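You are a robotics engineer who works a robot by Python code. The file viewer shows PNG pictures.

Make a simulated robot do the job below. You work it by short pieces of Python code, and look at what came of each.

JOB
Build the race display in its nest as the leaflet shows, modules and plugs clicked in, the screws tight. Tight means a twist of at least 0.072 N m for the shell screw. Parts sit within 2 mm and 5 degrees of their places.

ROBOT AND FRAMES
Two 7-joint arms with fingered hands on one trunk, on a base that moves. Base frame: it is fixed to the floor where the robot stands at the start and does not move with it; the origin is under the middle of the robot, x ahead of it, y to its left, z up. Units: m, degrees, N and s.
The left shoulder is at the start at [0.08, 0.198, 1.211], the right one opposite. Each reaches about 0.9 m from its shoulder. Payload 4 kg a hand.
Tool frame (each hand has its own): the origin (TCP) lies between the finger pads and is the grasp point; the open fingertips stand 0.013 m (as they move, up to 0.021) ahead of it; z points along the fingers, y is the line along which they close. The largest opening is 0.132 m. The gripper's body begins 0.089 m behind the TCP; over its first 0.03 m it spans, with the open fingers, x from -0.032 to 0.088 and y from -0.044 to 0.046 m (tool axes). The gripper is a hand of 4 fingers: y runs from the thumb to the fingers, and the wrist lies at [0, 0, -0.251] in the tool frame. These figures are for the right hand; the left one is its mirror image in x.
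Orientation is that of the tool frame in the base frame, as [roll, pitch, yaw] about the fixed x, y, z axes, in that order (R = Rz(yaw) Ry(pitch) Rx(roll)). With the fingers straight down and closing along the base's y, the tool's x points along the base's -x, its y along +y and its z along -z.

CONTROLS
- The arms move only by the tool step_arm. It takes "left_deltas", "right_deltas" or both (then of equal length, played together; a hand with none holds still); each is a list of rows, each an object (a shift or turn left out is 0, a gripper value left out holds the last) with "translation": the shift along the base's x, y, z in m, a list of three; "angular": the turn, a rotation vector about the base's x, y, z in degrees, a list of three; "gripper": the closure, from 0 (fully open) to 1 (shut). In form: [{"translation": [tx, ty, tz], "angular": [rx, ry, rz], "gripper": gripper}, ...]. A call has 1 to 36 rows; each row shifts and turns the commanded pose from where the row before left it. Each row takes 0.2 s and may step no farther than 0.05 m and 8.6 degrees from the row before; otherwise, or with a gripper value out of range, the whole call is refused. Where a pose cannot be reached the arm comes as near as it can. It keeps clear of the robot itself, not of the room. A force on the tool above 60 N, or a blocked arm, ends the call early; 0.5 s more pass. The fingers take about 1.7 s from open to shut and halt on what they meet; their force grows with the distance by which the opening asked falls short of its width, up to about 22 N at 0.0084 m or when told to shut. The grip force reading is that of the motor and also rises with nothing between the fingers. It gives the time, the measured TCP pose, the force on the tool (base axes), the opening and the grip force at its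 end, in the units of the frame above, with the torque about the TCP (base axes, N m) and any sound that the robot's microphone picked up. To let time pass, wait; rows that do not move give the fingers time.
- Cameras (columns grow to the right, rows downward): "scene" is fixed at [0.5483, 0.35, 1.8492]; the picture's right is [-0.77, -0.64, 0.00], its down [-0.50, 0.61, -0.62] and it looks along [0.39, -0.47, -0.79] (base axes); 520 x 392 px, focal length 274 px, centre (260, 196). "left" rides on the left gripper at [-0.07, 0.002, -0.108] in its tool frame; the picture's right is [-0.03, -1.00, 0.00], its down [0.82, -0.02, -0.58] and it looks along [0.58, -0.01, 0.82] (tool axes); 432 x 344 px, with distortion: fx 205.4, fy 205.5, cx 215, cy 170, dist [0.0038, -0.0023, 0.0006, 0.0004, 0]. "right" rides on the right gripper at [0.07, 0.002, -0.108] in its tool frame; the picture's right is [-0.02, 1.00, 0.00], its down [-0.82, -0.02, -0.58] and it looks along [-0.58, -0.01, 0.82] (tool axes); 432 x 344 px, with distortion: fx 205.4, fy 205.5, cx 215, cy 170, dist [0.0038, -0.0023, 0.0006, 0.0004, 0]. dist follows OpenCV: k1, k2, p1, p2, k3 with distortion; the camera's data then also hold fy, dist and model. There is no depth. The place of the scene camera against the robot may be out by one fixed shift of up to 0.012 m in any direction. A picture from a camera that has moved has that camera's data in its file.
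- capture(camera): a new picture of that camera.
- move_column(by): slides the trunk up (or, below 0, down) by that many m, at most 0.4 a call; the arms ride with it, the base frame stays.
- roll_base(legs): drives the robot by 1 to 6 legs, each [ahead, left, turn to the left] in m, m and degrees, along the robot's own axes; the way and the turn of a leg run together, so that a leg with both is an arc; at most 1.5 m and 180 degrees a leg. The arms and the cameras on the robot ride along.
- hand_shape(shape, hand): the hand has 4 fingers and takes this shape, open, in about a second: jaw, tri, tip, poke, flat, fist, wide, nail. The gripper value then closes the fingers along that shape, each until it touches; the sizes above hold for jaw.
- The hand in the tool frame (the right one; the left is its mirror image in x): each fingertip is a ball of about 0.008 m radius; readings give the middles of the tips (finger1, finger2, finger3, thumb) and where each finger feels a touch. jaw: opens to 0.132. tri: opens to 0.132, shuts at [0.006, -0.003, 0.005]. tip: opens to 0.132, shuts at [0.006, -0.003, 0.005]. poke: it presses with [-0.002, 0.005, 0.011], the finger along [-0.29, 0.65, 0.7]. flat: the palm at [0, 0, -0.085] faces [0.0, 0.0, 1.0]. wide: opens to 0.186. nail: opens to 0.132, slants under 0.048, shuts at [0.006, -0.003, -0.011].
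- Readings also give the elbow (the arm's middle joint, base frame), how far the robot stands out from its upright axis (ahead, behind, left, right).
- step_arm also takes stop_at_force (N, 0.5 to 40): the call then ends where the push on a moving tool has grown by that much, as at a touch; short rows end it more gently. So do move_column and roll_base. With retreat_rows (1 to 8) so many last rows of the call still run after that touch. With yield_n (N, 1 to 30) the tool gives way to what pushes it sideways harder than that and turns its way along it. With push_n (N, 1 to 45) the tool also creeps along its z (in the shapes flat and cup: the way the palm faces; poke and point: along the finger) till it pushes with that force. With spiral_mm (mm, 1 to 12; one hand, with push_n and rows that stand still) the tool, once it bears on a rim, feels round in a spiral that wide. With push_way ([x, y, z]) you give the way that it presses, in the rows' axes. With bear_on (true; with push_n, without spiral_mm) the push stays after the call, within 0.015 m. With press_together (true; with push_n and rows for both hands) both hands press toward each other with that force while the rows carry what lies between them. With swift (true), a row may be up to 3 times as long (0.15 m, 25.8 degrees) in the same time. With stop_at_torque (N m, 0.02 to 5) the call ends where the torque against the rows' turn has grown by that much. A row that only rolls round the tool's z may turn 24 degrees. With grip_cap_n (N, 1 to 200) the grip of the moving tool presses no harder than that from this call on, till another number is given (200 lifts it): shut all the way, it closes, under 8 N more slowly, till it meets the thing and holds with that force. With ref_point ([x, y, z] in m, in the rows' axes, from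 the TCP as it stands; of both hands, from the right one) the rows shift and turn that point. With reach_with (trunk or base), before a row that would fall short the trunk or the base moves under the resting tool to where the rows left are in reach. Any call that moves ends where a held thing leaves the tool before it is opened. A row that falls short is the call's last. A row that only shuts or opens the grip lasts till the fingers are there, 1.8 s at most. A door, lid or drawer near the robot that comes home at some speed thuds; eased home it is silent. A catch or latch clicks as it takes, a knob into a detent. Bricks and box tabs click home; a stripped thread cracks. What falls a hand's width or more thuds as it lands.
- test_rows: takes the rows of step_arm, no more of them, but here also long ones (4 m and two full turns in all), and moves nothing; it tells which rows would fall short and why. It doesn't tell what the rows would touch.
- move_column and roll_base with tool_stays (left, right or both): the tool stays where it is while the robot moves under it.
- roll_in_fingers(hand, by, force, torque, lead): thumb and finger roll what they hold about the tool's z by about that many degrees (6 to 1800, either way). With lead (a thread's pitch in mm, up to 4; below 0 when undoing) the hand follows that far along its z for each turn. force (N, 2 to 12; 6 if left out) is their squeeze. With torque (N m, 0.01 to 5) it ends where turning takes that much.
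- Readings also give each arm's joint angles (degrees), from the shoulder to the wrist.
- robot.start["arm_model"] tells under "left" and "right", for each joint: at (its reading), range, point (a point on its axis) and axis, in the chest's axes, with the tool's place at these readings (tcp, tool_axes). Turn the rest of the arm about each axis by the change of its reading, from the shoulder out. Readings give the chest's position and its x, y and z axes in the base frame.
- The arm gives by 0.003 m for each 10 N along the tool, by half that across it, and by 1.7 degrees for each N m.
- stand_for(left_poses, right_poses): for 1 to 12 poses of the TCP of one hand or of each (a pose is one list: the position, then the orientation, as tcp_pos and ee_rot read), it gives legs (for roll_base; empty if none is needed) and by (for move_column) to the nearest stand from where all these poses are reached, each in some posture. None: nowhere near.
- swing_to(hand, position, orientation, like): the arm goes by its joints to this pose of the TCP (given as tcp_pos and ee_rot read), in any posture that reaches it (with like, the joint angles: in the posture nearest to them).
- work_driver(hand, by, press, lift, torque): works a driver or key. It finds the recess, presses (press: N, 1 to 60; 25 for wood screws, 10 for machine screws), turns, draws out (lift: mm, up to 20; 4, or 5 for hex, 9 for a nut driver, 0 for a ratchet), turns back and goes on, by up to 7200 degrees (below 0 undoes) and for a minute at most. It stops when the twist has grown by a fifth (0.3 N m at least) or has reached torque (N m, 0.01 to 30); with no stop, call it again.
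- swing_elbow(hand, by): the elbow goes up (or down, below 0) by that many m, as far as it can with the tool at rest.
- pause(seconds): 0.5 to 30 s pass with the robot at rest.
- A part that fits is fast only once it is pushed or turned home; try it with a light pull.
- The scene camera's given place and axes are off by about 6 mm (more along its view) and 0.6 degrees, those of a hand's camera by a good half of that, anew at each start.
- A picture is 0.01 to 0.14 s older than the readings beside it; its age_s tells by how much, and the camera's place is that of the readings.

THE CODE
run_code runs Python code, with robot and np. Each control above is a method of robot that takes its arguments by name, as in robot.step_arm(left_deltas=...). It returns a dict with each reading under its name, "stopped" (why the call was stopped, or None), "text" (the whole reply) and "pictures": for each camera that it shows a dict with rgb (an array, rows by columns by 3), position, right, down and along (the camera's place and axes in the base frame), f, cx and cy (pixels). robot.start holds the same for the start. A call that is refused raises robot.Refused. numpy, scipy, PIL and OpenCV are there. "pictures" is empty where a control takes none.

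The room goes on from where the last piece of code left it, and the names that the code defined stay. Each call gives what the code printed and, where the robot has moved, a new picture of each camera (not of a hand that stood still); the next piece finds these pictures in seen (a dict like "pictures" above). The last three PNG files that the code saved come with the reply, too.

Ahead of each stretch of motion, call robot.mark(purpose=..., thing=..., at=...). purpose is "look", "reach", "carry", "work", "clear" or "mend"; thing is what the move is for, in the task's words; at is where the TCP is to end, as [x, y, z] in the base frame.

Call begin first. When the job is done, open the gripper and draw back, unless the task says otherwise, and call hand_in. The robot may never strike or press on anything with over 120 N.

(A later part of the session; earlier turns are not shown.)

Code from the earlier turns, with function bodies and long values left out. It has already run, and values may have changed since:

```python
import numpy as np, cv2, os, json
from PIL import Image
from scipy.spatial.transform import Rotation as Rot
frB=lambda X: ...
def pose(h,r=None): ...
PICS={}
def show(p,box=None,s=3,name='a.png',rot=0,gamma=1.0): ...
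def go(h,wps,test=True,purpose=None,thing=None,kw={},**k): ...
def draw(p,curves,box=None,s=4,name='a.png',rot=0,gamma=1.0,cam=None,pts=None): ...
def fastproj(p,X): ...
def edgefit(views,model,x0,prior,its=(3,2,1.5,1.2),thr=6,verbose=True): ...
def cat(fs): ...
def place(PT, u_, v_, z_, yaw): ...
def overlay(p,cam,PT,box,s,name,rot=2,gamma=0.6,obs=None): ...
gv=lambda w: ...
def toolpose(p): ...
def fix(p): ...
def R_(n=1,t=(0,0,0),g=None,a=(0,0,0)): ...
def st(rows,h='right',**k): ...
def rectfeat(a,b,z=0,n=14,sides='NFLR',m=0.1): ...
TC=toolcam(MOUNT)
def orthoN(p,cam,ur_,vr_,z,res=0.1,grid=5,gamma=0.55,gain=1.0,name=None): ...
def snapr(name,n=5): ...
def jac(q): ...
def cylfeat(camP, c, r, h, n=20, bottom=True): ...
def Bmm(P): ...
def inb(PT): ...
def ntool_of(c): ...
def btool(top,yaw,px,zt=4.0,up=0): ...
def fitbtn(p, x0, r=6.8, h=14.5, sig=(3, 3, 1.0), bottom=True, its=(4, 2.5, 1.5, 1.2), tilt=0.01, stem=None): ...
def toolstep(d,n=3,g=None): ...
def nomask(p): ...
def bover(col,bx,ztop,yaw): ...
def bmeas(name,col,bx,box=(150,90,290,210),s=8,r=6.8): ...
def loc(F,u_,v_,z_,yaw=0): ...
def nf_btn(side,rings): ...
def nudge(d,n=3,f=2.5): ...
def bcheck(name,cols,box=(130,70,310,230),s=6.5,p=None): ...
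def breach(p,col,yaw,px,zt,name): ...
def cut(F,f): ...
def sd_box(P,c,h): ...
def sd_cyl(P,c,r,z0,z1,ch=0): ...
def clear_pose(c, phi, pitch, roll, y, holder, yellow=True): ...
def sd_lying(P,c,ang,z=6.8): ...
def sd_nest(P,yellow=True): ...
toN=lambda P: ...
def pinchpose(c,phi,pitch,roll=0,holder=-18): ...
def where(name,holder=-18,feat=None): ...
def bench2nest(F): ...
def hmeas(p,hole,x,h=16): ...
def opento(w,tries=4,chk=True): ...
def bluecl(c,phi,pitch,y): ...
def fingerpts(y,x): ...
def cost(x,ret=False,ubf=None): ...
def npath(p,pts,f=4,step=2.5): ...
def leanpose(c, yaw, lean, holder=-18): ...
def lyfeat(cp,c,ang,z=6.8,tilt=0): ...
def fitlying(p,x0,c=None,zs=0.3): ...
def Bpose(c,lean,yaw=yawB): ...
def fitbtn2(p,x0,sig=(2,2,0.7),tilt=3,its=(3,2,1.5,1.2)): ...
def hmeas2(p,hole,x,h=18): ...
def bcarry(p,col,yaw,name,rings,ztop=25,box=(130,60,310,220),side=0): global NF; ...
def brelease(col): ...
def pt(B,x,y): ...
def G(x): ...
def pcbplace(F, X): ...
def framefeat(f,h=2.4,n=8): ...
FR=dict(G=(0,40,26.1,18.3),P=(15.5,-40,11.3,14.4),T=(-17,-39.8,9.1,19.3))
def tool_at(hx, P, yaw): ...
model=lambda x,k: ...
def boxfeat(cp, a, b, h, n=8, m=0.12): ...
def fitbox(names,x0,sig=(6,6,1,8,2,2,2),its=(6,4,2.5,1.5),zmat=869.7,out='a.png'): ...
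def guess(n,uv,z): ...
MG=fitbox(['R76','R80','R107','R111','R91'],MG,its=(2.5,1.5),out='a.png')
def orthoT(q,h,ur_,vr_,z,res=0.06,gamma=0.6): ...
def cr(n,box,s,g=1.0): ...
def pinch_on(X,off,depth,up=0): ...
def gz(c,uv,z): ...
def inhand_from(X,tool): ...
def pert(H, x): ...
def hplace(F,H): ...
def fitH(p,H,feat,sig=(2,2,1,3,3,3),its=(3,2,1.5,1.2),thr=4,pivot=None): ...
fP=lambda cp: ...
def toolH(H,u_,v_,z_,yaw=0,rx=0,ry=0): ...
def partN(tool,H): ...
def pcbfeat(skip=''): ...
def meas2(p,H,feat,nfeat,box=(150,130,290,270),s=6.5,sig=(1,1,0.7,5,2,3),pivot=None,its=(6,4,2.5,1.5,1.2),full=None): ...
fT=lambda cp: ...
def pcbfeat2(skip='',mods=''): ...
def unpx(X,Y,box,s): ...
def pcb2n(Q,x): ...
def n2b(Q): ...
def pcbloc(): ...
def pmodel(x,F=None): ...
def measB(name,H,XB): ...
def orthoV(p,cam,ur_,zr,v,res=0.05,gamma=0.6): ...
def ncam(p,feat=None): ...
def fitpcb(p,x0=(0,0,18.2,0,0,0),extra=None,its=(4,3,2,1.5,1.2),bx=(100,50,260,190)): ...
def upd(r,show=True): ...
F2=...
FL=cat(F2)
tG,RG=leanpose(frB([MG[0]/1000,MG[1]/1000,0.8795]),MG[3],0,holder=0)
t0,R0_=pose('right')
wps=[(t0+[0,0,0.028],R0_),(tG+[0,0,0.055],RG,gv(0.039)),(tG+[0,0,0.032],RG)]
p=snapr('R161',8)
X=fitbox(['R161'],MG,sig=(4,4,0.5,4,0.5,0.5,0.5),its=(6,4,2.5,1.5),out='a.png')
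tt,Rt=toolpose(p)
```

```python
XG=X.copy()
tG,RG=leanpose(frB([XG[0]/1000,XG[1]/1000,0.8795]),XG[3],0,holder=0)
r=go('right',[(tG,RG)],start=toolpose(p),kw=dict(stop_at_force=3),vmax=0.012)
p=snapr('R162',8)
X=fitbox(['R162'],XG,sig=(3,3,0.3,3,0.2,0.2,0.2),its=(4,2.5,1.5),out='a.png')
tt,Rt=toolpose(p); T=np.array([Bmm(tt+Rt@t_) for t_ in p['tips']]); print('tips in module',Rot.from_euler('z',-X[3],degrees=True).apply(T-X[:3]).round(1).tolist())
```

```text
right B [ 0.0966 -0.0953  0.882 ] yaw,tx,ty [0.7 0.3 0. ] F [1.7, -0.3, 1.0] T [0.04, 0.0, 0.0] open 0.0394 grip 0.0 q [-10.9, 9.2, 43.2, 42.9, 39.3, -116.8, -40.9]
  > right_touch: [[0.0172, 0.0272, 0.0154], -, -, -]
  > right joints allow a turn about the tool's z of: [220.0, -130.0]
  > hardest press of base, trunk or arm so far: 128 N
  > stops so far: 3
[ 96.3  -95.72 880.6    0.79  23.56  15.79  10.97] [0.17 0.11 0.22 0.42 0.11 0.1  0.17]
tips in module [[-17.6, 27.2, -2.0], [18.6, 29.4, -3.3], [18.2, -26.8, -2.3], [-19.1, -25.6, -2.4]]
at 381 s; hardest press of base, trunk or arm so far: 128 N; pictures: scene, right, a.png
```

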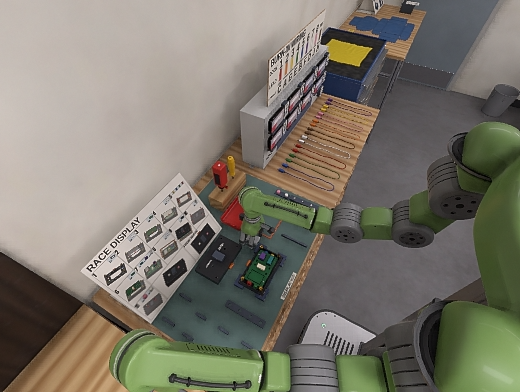

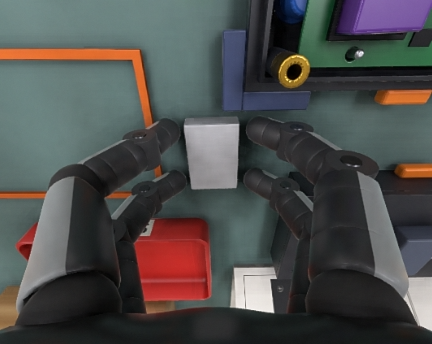

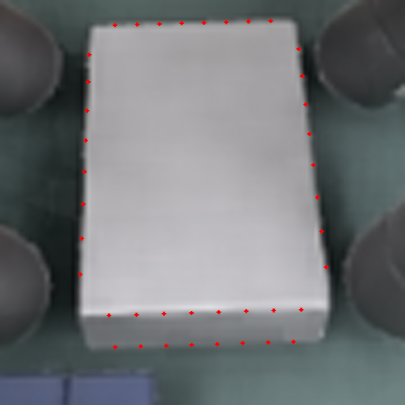

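```python
r=st(R_(1,[0,-0.0006,0.001])+R_(3,g=1.0),grip_cap_n=8)
p=snapr('R163',8)
X=fitbox(['R163'],X,sig=(2,2,0.3,3,0.2,0.2,0.2),its=(4,2.5,1.5),out='b.png')
HG=inhand_from(X,toolpose(p)); fG=lambda cp:boxfeat(cp,23.6,15.85,10.95)
tch=r['right_touch']; print(tch)
if sum(t is not None for t in tch)>=3:
    t0,R0_=pose('right'); t2,R2_=toolH(HG,0,40,43); t1,_=toolH(HG,10,28,62)
    r=go('right',[(t0+[0,0,0.035],R0_),(frB([0.075,-0.06,0.955]),R0_),(t1,R2_),(t2,R2_)],purpose='carry',thing='shield module',vmax=0.03)
    p=snapr('R164',8)
    def pcbfeat3():
        F=[loc(FL,0,0,18.7),loc(rectfeat(9.1,11.9,0,8,'FLR'),15.7,-40,29.5),loc(rectfeat(6.9,17,0,8,'FLR'),-17,-39.8,29.5)]
        return cat(F)
    H2=meas2(p,HG,fG,pcbfeat3(),box=(90,20,300,215),s=5,sig=(1,1,1,2,2,2))
    print('by readings',partN(toolpose(p),H2))
```

```text
right B [ 0.0968 -0.0957  0.8819] yaw,tx,ty [0.7 0.3 0.1] F [-0.4, 0.6, 1.3] T [0.03, 0.07, 0.0] open 0.0273 grip 8.5 q [-10.8, 9.3, 43.1, 42.7, 39.4, -116.9, -41.0]
  > left_mean force: [0.37, -0.12, 0.09]
  > right_mean force: [-0.75, 1.54, 2.0]
  > right_touch: [[0.0186, 0.0185, 0.0072], [-0.0179, 0.0164, 0.0051], [-0.019, -0.0157, 0.0048], [0.0181, -0.0149, 0.005]]
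  > right joints allow a turn about the tool's z of: [220.0, -130.0]
  > hardest press of base, trunk or arm so far: 128 N
  > stops so far: 3
  tips [[0.0178, 0.0234, 0.005], [-0.0181, 0.0217, 0.0051], [-0.0185, -0.0213, 0.0049], [0.0186, -0.0204, 0.0053]]
[ 96.52 -95.17 880.64  -1.33  23.58  15.76  10.97] [0.17 0.17 0.22 0.69 0.11 0.13 0.17]
[[0.0186, 0.0185, 0.0072], [-0.0179, 0.0164, 0.0051], [-0.019, -0.0157, 0.0048], [0.0181, -0.0149, 0.005]]
right B [0.0023 0.0439 0.9247] yaw,tx,ty [ 2.  -0.2 -0.3] F [0.0, 0.3, -0.4] T [-0.01, -0.01, 0.05] open 0.0274 grip 8.2 q [-31.2, -5.5, 60.8, 45.4, 43.6, -125.1, -17.2]
  > right_touch: [[0.0185, 0.017, 0.0047], [-0.0187, 0.0162, 0.0044], [-0.0186, -0.0161, 0.0052], [0.0184, -0.015, 0.0047]]
  > right joints allow a turn about the tool's z of: [200.0, -160.0]
  > hardest press of base, trunk or arm so far: 128 N
  > stops so far: 3
view 0 n 27 / 40 med px 0.10
in-hand change [-0.05 -0.15  0.09  0.23 -0.37  0.1 ] sd [0.26 0.17 0.54 1.62 0.64 0.9 ]
view 0 n 69 / 232 med px 0.28
cam corr [ 0.97 -2.29 -4.37] [-0.17 -0.01 -3.31] [0.4  0.47 0.41 2.75 2.93 1.76]
part in nest [-0.39 36.98 40.61  0.13 -0.24 -0.83]
by readings [-1.38 39.52 44.98  0.32 -0.23 -0.83]
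at 384 s; hardest press of base, trunk or arm so far: 128 N; pictures: scene, right, b.png, a.png
```

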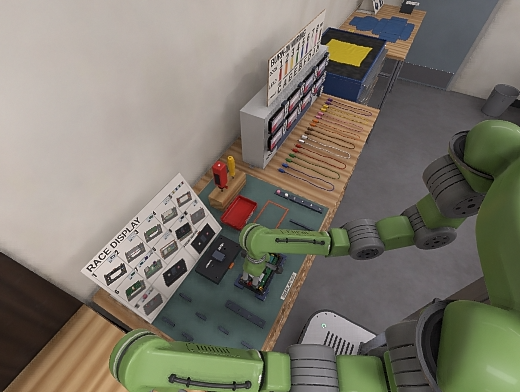

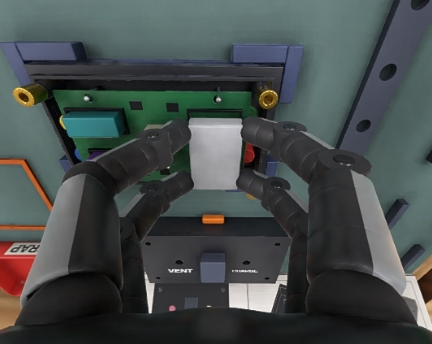

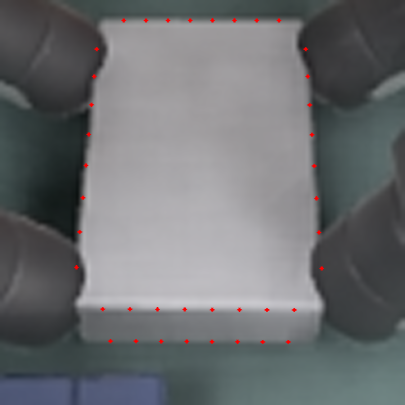

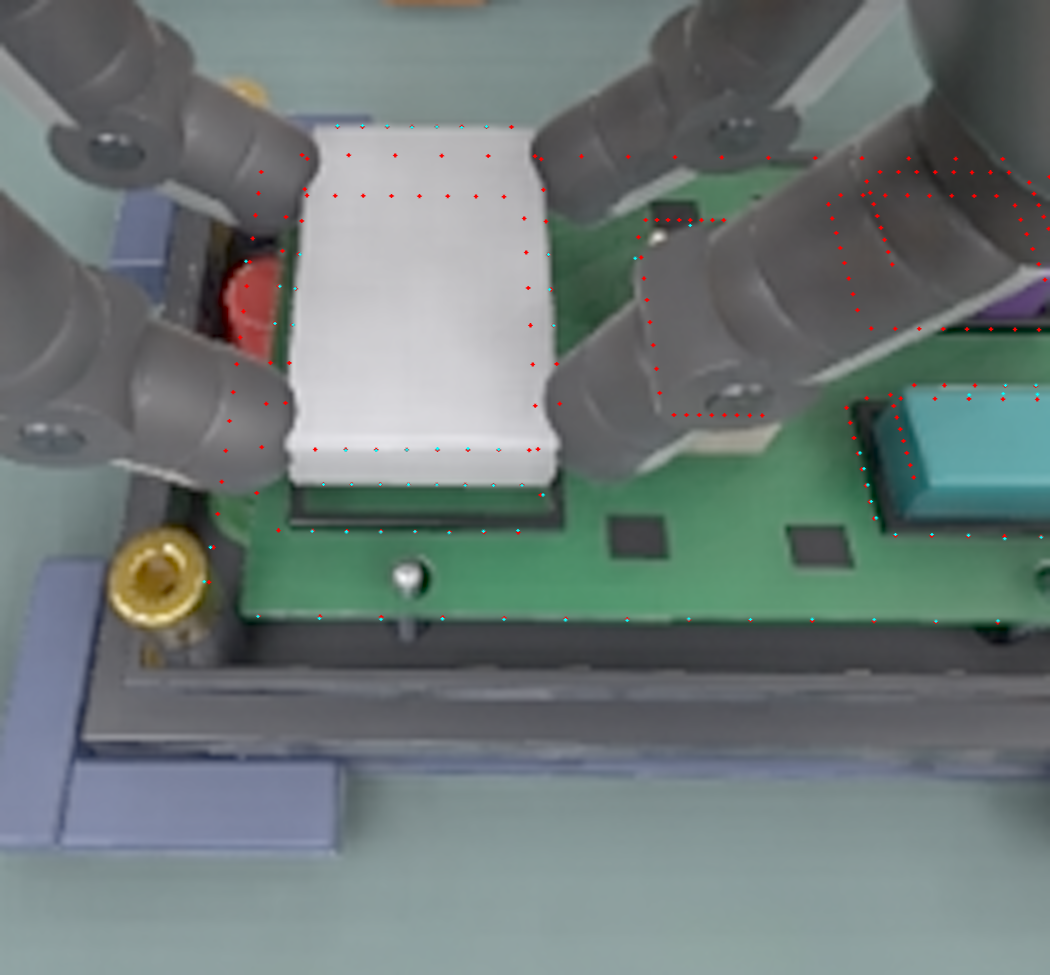

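```python
p=PICS['R164']; HG2=H2
def maskpart(p,HP,k=5):
    m=p['mask'].copy().astype(np.uint8); hull=cv2.convexHull(np.round(fastproj(TC,HP[0])).astype(np.int32)); mm=np.zeros_like(m); cv2.fillPoly(mm,[hull],1)
    return dict(p,mask=(m|cv2.dilate(mm,np.ones((k,k),np.uint8)))>0)
ncam(p); q=maskpart(p,hplace(fG((TC['position']-HG2[0])@HG2[1]*1000),HG2))
print(partN(p['ntool'],HG2))
x=fitpcb(q,x0=(0,0,20.5,0,2,0),bx=(40,50,300,200),its=(5,4,3,2,1.5,1.2))
Image.open('a.png').resize((1300,750)).save('a.png')
show(p,(10,40,310,150),4.3,'b.png',rot=2,gamma=0.55)
```

```text
view 0 n 97 / 192 med px 0.32
cam corr [-1.07  0.94 -0.21] [-2.26 -4.57 -1.  ]
tips [[-20.9, 62.3, 42.1], [14.6, 62.1, 42.8], [17.1, 19.0, 42.8], [-20.0, 18.5, 42.0]]
[-1.95 40.14 45.08  0.26 -0.36 -1.09]
view 0 n 61 / 184 med px 0.29
pcb [ 0.23  0.22 17.72 -0.42 -1.56  0.1 ] [0.17 0.19 0.46 0.2  0.42 0.73] holes [[31.9, -42.0, 18.8], [-32.1, -41.5, 18.9], [32.5, 42.0, 16.5], [-31.5, 42.4, 16.6]]
at 384 s; hardest press of base, trunk or arm so far: 128 N; pictures: a.png, b.png
```

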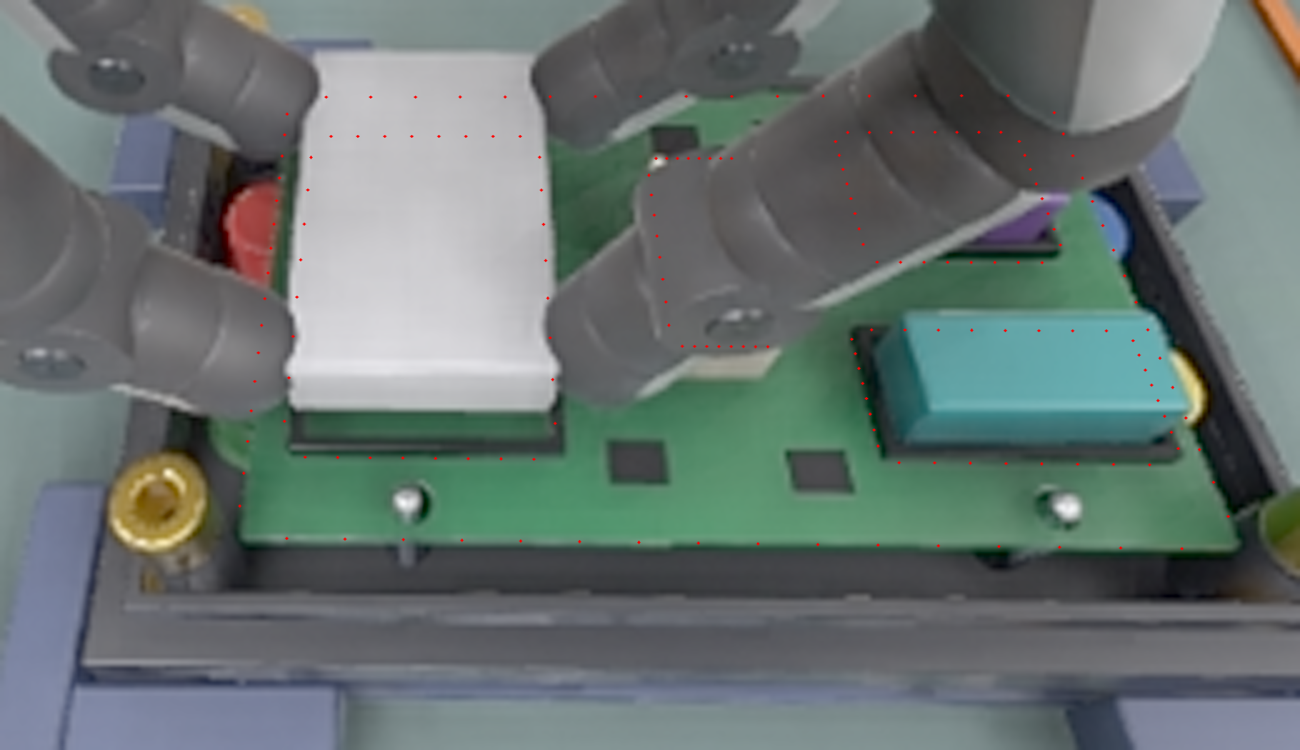

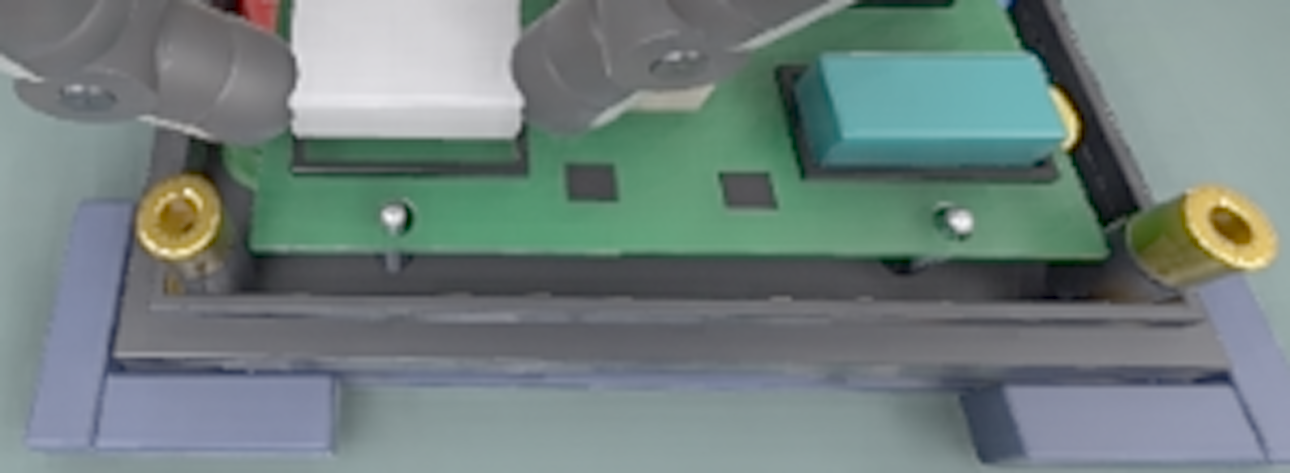

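```python
HG2=pert(HG2,[0,0,0,-0.1,0.3,0])
t2,R2_=toolH(HG2,-0.4,39.8,34.5)
r=go('right',[(t2,R2_)],start=p['ntool'],vmax=0.005,wmax=1.5,kw=dict(stop_at_force=3))
def measG(name,H):
    p=snapr(name,8); H2,HP,ho=fitH(p,H,fG,sig=(1,1,1,2,2,2)); ncam(p); print('part',partN(p['ntool'],H2))
    a=orthoN(p,p['ncam'],(-42,-8),(10,72),21,res=0.06); Image.fromarray(a).save('a.png'); return p,H2
p,H2=measG('R165',HG2)
show(p,(150,60,290,210),6,'b.png',rot=2,gamma=0.6)
```

```text
right B [0.0033 0.0436 0.9134] yaw,tx,ty [2.1 0.4 0.8] F [-0.5, -0.7, -0.7] T [-0.03, 0.01, 0.0] open 0.0274 grip 7.9 q [-30.4, -3.9, 58.6, 44.2, 43.6, -123.3, -18.9]
  > right_touch: [[0.0187, 0.017, 0.0049], [-0.0185, 0.0163, 0.004], [-0.0197, -0.0164, 0.0054], [0.0179, -0.0145, 0.0053]]
  > right joints allow a turn about the tool's z of: [200.0, -160.0]
  > hardest press of base, trunk or arm so far: 128 N
  > stops so far: 3
view 0 n 27 / 40 med px 0.10
in-hand change [-0.02  0.06  0.11  0.1  -0.55 -0.02] sd [0.26 0.17 0.54 1.62 0.66 0.91]
view 0 n 80 / 192 med px 0.30
cam corr [-0.87  0.17 -0.86] [-0.38 -4.43 -1.19]
tips [[-19.1, 61.7, 31.0], [16.3, 61.4, 31.0], [18.8, 18.4, 30.5], [-18.3, 17.9, 30.4]]
part [-0.2  39.49 33.46  0.21  0.3  -0.22]
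at 386 s; hardest press of base, trunk or arm so far: 128 N; pictures: scene, right, a.png, b.png
```

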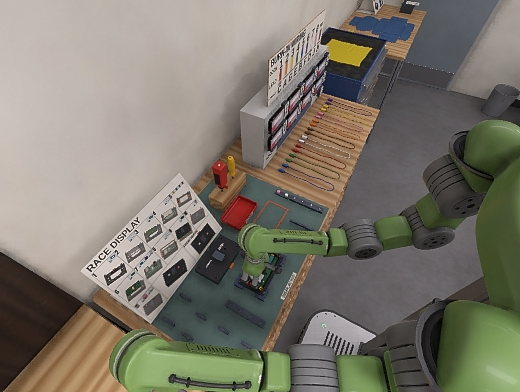

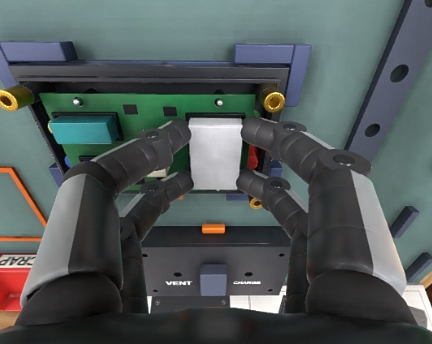

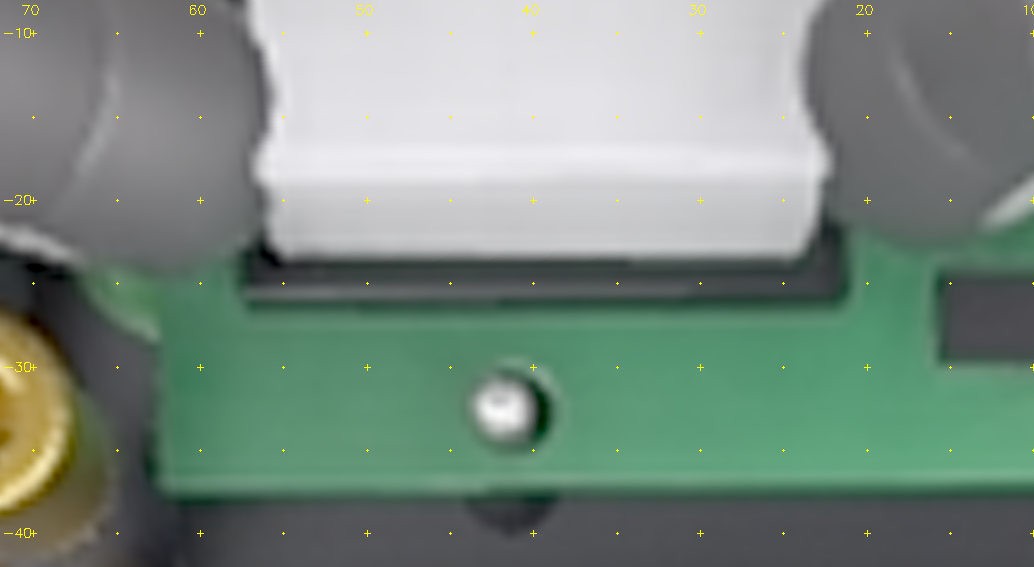

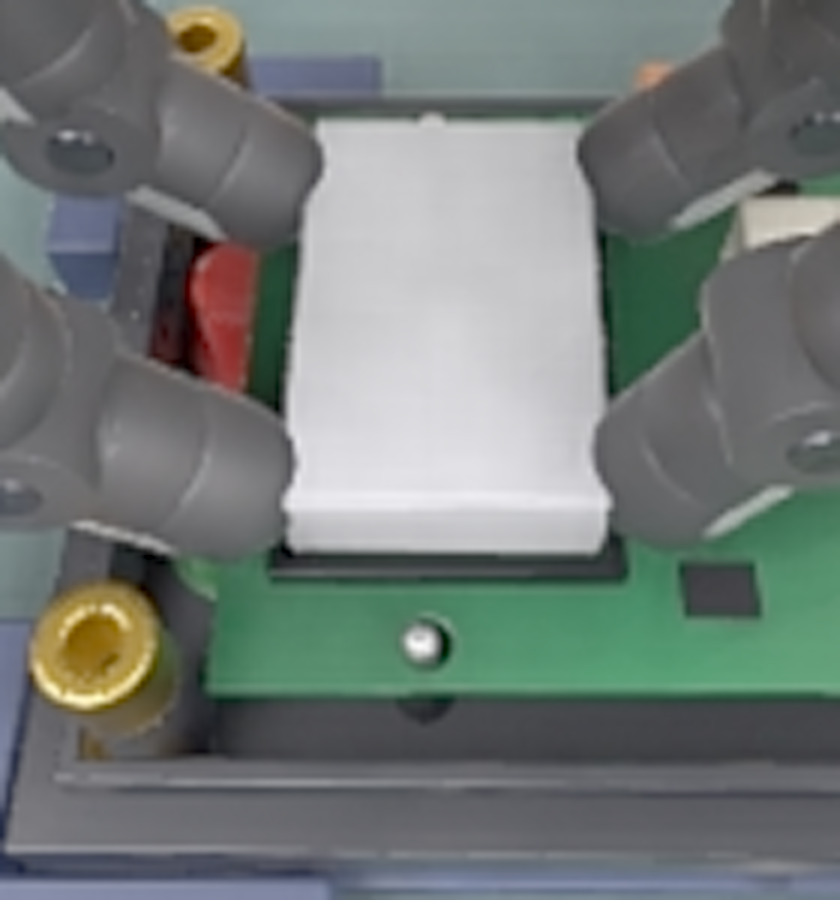

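```python
robot.mark(purpose='work',thing='shield module',at=[float(x) for x in pose('right')[0]-[0,0,0.004]])
r=st(R_(1,[0.0002,-0.0002,-0.0006])+R_(6,[0,0,-0.001]),stop_at_force=4)
p,H2=measG('R166',HG2)
show(p,(150,60,290,210),6,'b.png',rot=2,gamma=0.6)
```

```text
HEARD: snap
right B [0.0049 0.0423 0.9093] yaw,tx,ty [2.  0.4 0.6] F [-0.1, -0.6, 2.5] T [0.02, -0.07, -0.02] open 0.0279 grip 8.3 q [-30.3, -3.7, 57.9, 44.3, 43.0, -122.4, -19.5]
  > right_touch: [[0.0191, 0.0176, 0.0047], [-0.0172, 0.0155, 0.0059], [-0.0185, -0.0169, 0.0066], [0.018, -0.0145, 0.0047]]
  > right joints allow a turn about the tool's z of: [200.0, -160.0]
  > heard: snap
  > hardest press of base, trunk or arm so far: 128 N
  > stops so far: 3
  tips [[0.0178, 0.0234, 0.005], [-0.0176, 0.0218, 0.0047], [-0.0185, -0.0213, 0.0049], [0.0186, -0.0204, 0.0053]]
view 0 n 27 / 40 med px 0.09
in-hand change [-0.04  0.12  0.15 -0.1  -0.41 -0.28] sd [0.26 0.17 0.54 1.63 0.64 0.91]
view 0 n 75 / 192 med px 0.33
cam corr [-1.03  1.34  0.06] [-2.2  -4.05 -0.33]
tips [[-18.7, 61.5, 27.1], [16.7, 61.2, 27.1], [19.2, 18.2, 26.7], [-17.9, 17.7, 26.5]]
part [ 0.18 39.38 29.63 -0.    0.03 -0.23]
at 387 s; hardest press of base, trunk or arm so far: 128 N; pictures: scene, right, a.png, b.png
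```

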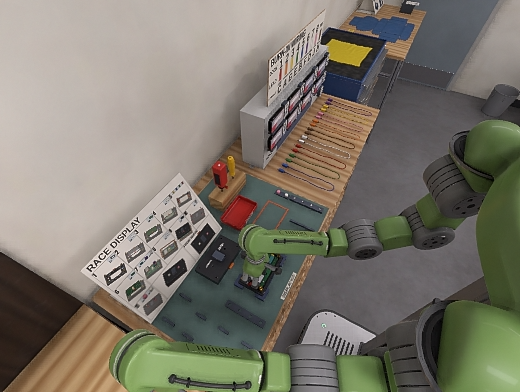

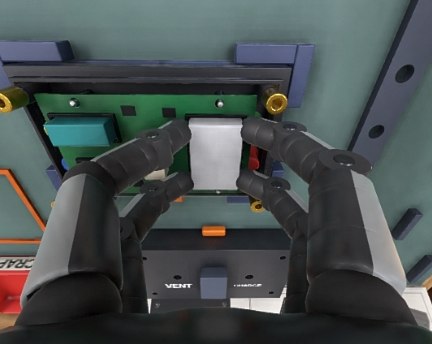

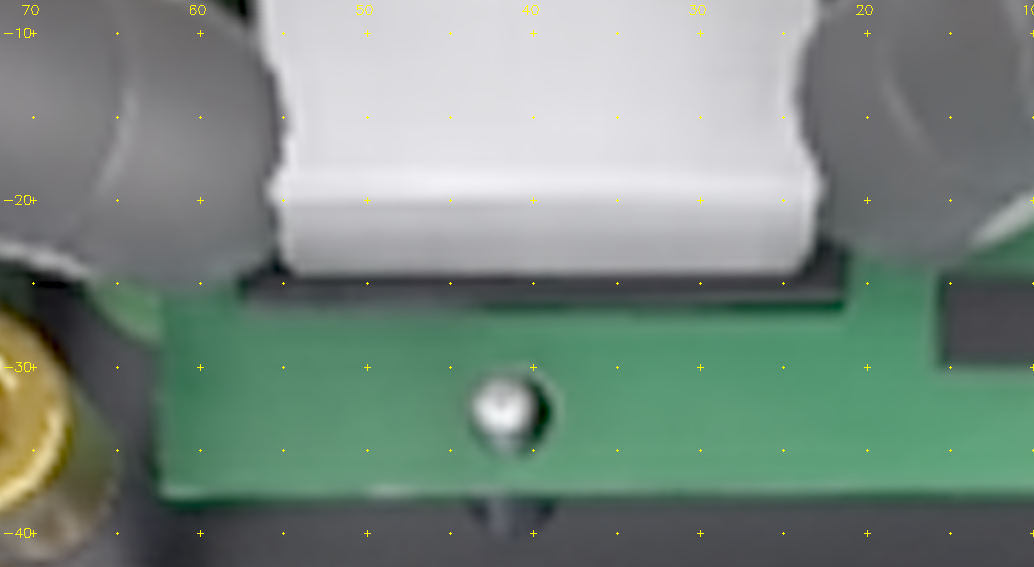

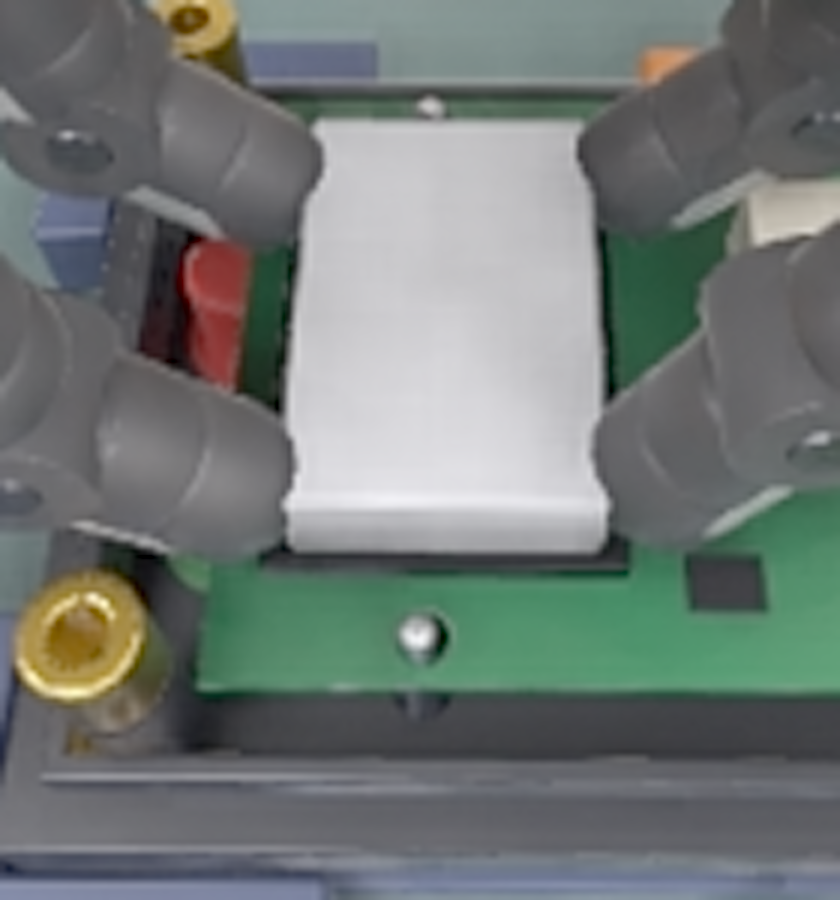

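```python
r=st(R_(3,[0,0,0.0012]),stop_at_force=3)
p,H2=measG('R167',HG2)
q=maskpart(p,hplace(fG((TC['position']-HG2[0])@HG2[1]*1000),HG2)); x=fitpcb(q,x0=(0,-0.7,19.5,0,0.8,0),bx=(40,50,300,200),its=(3,2,1.5,1.2))
q0=PICS['R166']; q=maskpart(q0,hplace(fG((TC['position']-HG2[0])@HG2[1]*1000),HG2)); x=fitpcb(q,x0=(0,-0.7,19.5,0,0.8,0),bx=(40,50,300,200),its=(3,2,1.5,1.2))
Image.fromarray(np.vstack([np.rot90(draw(q,[],(60,70,290,140),5,None,0,0.6),2) for q in (q0,p)])).save('a.png')
```

```text
right B [0.0036 0.0422 0.9103] yaw,tx,ty [2.1 0.4 0.8] F [-0.5, 1.0, -0.7] T [0.04, -0.01, -0.02] open 0.0279 grip 7.8 q [-30.3, -3.8, 58.2, 44.2, 43.2, -122.8, -19.3]
  > right_touch: [[0.0186, 0.0182, 0.0061], [-0.0184, 0.0158, 0.0041], [-0.0189, -0.0166, 0.0051], [0.0181, -0.0149, 0.005]]
  > right joints allow a turn about the tool's z of: [200.0, -160.0]
  > hardest press of base, trunk or arm so far: 128 N
  > stops so far: 3
  tips [[0.0178, 0.0234, 0.005], [-0.0176, 0.0218, 0.0047], [-0.0185, -0.0213, 0.0049], [0.0186, -0.0204, 0.0053]]
view 0 n 27 / 40 med px 0.05
in-hand change [ 0.02  0.14 -0.02  0.06 -0.07 -0.11] sd [0.26 0.17 0.54 1.62 0.63 0.9 ]
view 0 n 76 / 192 med px 0.27
cam corr [-0.77  1.37 -0.17] [-1.7  -3.94  0.85]
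tips [[-19.0, 61.4, 28.1], [16.5, 61.2, 28.1], [19.1, 18.2, 27.6], [-18.0, 17.6, 27.6]]
part [ 0.07 39.37 30.44  0.24  0.21  0.29]
view 0 n 48 / 184 med px 0.16
pcb [-0.18 -0.51 19.09  0.26  0.45  0.06] [0.15 0.21 0.35 0.18 0.47 0.57] holes [[32.0, -42.4, 18.7], [-32.0, -42.7, 18.8], [31.6, 41.6, 19.4], [-32.4, 41.3, 19.5]]
view 0 n 55 / 184 med px 0.23
pcb [-0.48 -1.07 20.45  0.83  2.61 -1.14] [0.15 0.21 0.33 0.16 0.39 0.49] holes [[32.2, -42.6, 19.2], [-31.8, -43.5, 17.9], [30.9, 41.3, 23.0], [-33.1, 40.4, 21.7]]
at 388 s; hardest press of base, trunk or arm so far: 128 N; pictures: scene, a.png
```

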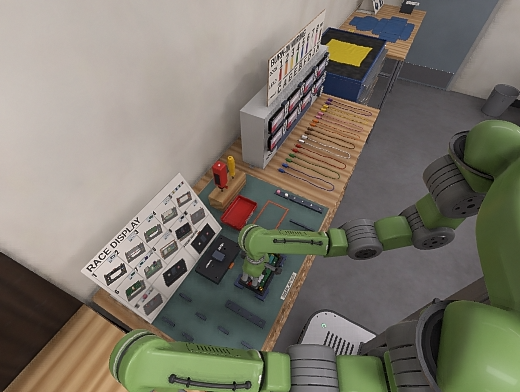

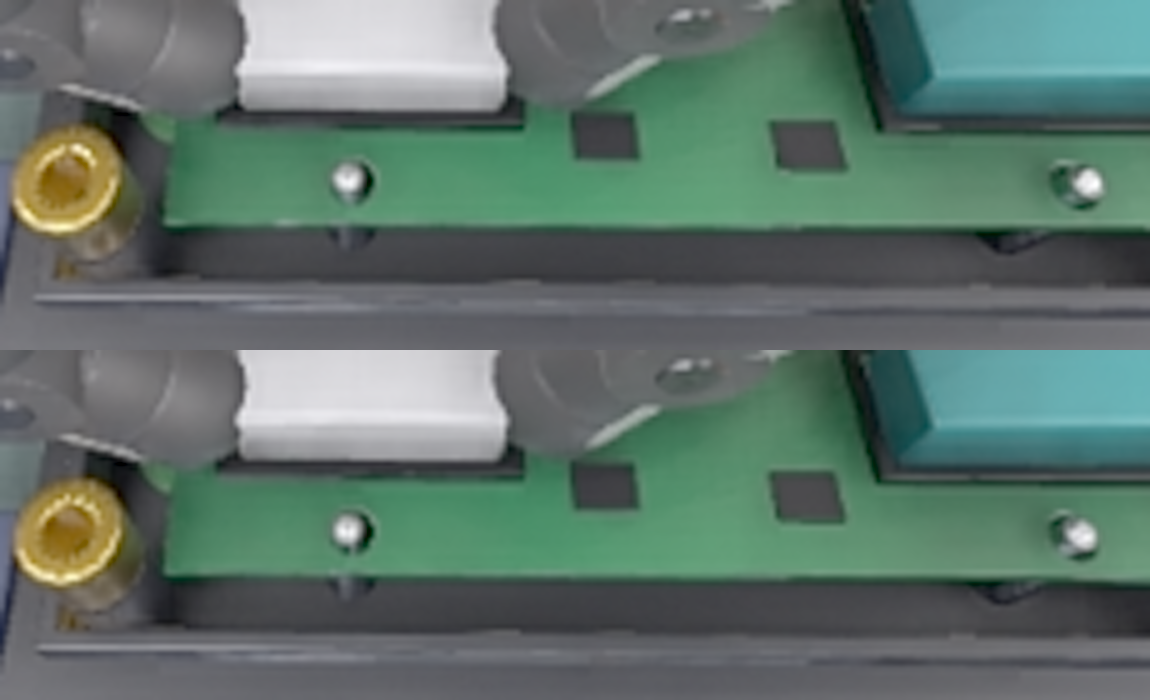

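```python
r=st(R_(2,[0,0,0.0012]),stop_at_force=3)
p,H2=measG('R168',HG2)
Image.fromarray(np.vstack([np.rot90(draw(q,[],(60,70,290,140),5,None,0,0.6),2) for q in (q0,p)])).save('a.png')
```

```text
right B [0.0037 0.0429 0.914 ] yaw,tx,ty [2.1 0.5 0.8] F [-0.6, 0.6, -1.0] T [0.06, 0.0, -0.01] open 0.0279 grip 8.4 q [-30.3, -3.9, 58.6, 44.2, 43.5, -123.2, -19.1]
  > right_touch: [[0.0192, 0.0188, 0.0058], [-0.0182, 0.0156, 0.005], [-0.0193, -0.016, 0.0049], [0.0182, -0.0148, 0.0052]]
  > right joints allow a turn about the tool's z of: [200.0, -160.0]
  > hardest press of base, trunk or arm so far: 128 N
  > stops so far: 3
  tips [[0.0178, 0.0234, 0.005], [-0.0176, 0.0218, 0.0047], [-0.0185, -0.0213, 0.0049], [0.0186, -0.0204, 0.0053]]
view 0 n 27 / 40 med px 0.05
in-hand change [ 0.03  0.11 -0.    0.04 -0.07 -0.19] sd [0.26 0.17 0.54 1.62 0.63 0.9 ]
view 0 n 79 / 192 med px 0.30
cam corr [-0.58  0.73 -0.46] [-1.11 -4.45 -1.01]
tips [[-18.7, 61.4, 30.7], [16.7, 61.2, 30.7], [19.3, 18.1, 30.1], [-17.9, 17.6, 30.0]]
part [ 0.27 39.29 33.    0.09  0.33  0.26]
at 389 s; hardest press of base, trunk or arm so far: 128 N; pictures: scene, a.png
```

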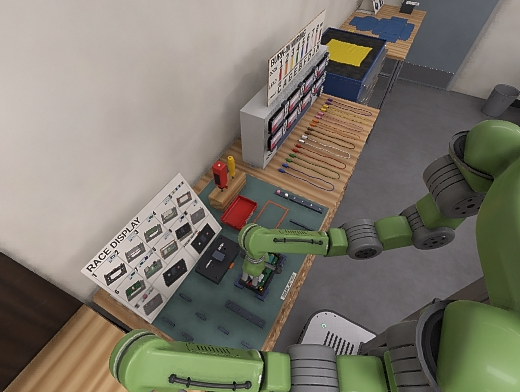

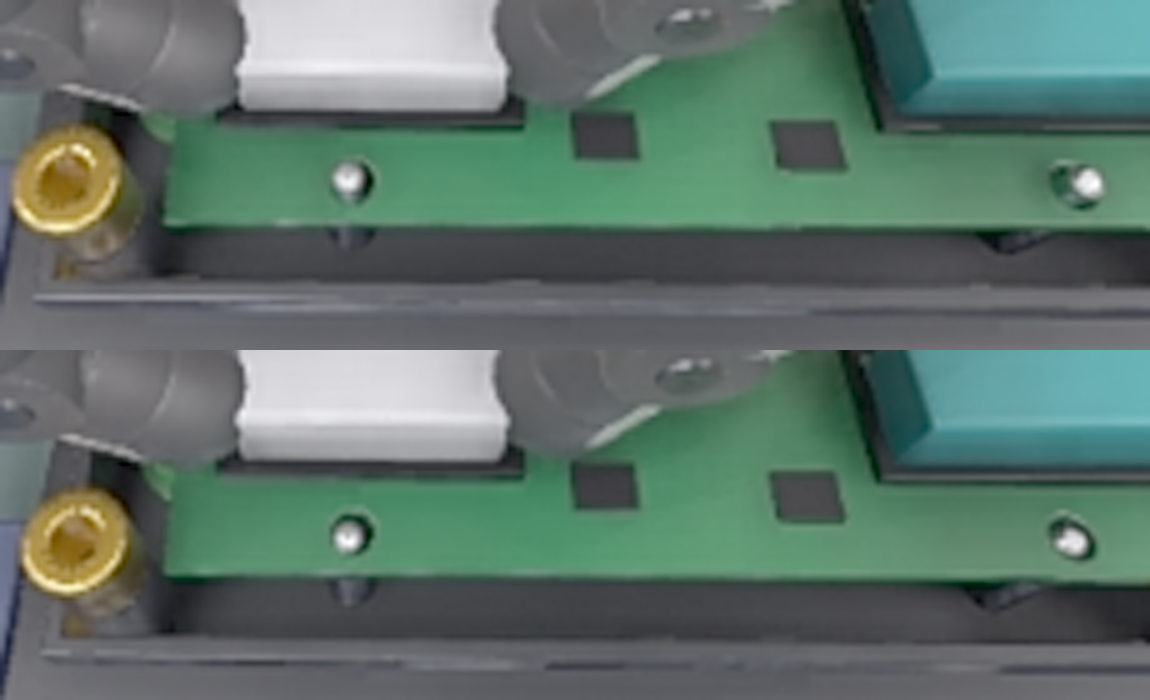

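```python
r=st(R_(5,[0,0,-0.0011]),stop_at_force=3)
robot.mark(purpose='clear',thing='shield module',at=[float(x) for x in pose('right')[0]+[0,0,0.04]])
r=opento(0.037); print(r['right_contact_force'])
p=snapr('R169',6); ncam(p); show(p,(10,50,310,220),4,'a.png',rot=2,gamma=0.55)
```

```text
STOPPED: stopped in row 5 (right hand): the force on the tool changed by as much as was asked; the commanded pose now lies on the row's line, as far along as the tool got
right B [0.0048 0.044  0.9092] yaw,tx,ty [2.1 0.4 0.7] F [0.5, 0.2, -0.1] T [0.02, -0.04, -0.02] open 0.0282 grip 8.2 q [-30.4, -3.6, 58.0, 44.1, 43.1, -122.5, -19.4]
  > right_touch: [[0.0182, 0.018, 0.0052], [-0.0179, 0.0162, 0.0068], [-0.0187, -0.0164, 0.0042], [0.0177, -0.0144, 0.0056]]
  > right joints allow a turn about the tool's z of: [200.0, -160.0]
  > hardest press of base, trunk or arm so far: 128 N
  > stops so far: 3
  > stopped in row 5 (right hand): the force on the tool changed by as much as was asked; the commanded pose now lies on the row's line, as far along as the tool got
  tips [[0.0178, 0.0234, 0.005], [-0.0177, 0.0224, 0.005], [-0.0181, -0.0212, 0.0036], [0.0186, -0.0204, 0.0053]]
pairs open 35.0 36.5 touch None
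[1.0, 0.3, -0.4]
view 0 n 81 / 192 med px 0.27
cam corr [-1.52  0.81 -0.59] [-2.79 -2.88 -0.25]
tips [[-18.9, 65.7, 25.8], [17.2, 66.2, 27.0], [19.3, 13.7, 27.1], [-17.8, 14.7, 27.4]]
at 392 s; hardest press of base, trunk or arm so far: 128 N; pictures: scene, right, a.png
```

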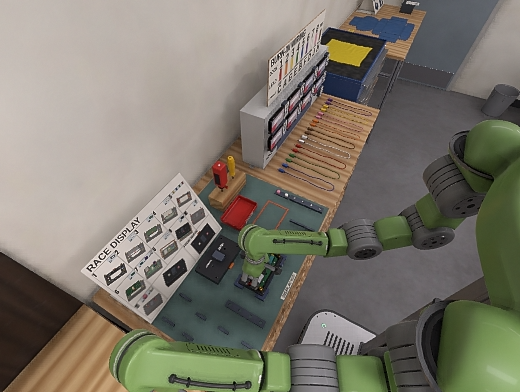

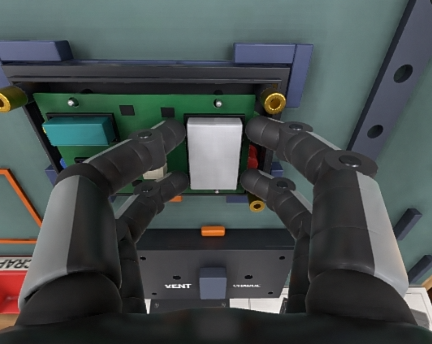

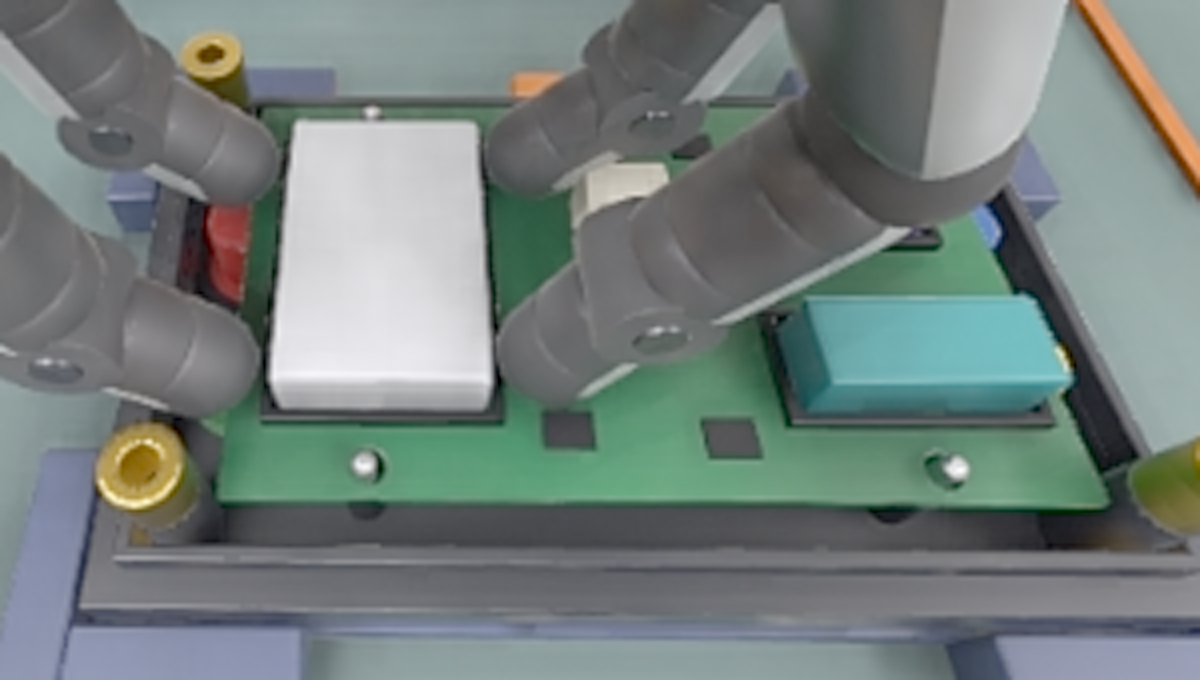

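```python
def ringfeat(cp,a,b,w,h,n=12):
    # ring with its top at z=0; outer half sizes a,b; bar width w; silhouette edges as seen from cp
    F=[]
    for ax,s in ((0,-1),(0,1),(1,-1),(1,1)):
        side={(0,-1):'N',(0,1):'F',(1,-1):'R',(1,1):'L'}[(ax,s)]; o=(a,b)[ax]
        zo=-h if s*cp[ax]>o else 0; zi=-h if s*cp[ax]<o-w else 0
        F+=[rectfeat(a,b,zo,n,side,m=0.06),rectfeat(a-w,b-w,zi,n,side,m=0.06)]
    return cat(F)
names=['R122','R125','R128','R129','R157','R161','R162']
cams=[PICS[n].get('ncam') or fix(PICS[n]) for n in names]
V=[(PICS[n],(lambda c:(lambda x:c))(c_)) for n,c_ in zip(names,cams)]
x0=np.array([83,-213,872.2,0,47.5,80,5,2.5])
def gmodel(x,k):
    cp=Bmm(cams[k]['position'])-x0[:3]
    return place(ringfeat(cp,x[4],x[5],x[6],x[7]),x[0],x[1],x[2],x[3])
x,sd,obs=edgefit(V,gmodel,x0,lambda x:np.r_[(x-x0)/np.array([4,4,2,2,3,3,2,2]),(x[2]-x[7]-869.7)/0.3],its=(3,2.5,2,1.5),thr=6); print(x.round(2),sd.round(2)); XK=x
Image.fromarray(np.vstack([overlay(PICS['R162'],cams[6],gmodel(x,6),(0,35,180,215),5,None,gamma=0.8),overlay(PICS['R128'],cams[2],gmodel(x,2),(60,0,240,110),5,None,gamma=0.8)])).save('a.png')
show(PICS['R162'],(100,40,180,100),12,'b.png',rot=2,gamma=0.8)
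```

```text
view 0 n 52 / 96 med px 0.33
view 1 n 60 / 96 med px 0.49
view 2 n 64 / 96 med px 0.38
view 3 n 52 / 96 med px 0.35
view 4 n 16 / 96 med px 0.58
view 5 n 21 / 96 med px 0.84
view 6 n 3 / 96 med px 1.08
[  82.98 -214.07  872.43   -1.29   49.02   79.39    3.05    2.62] [0.1  2.4  0.22 0.1  0.14 2.4  0.2  0.34]
at 392 s; hardest press of base, trunk or arm so far: 128 N; pictures: a.png, b.png
```

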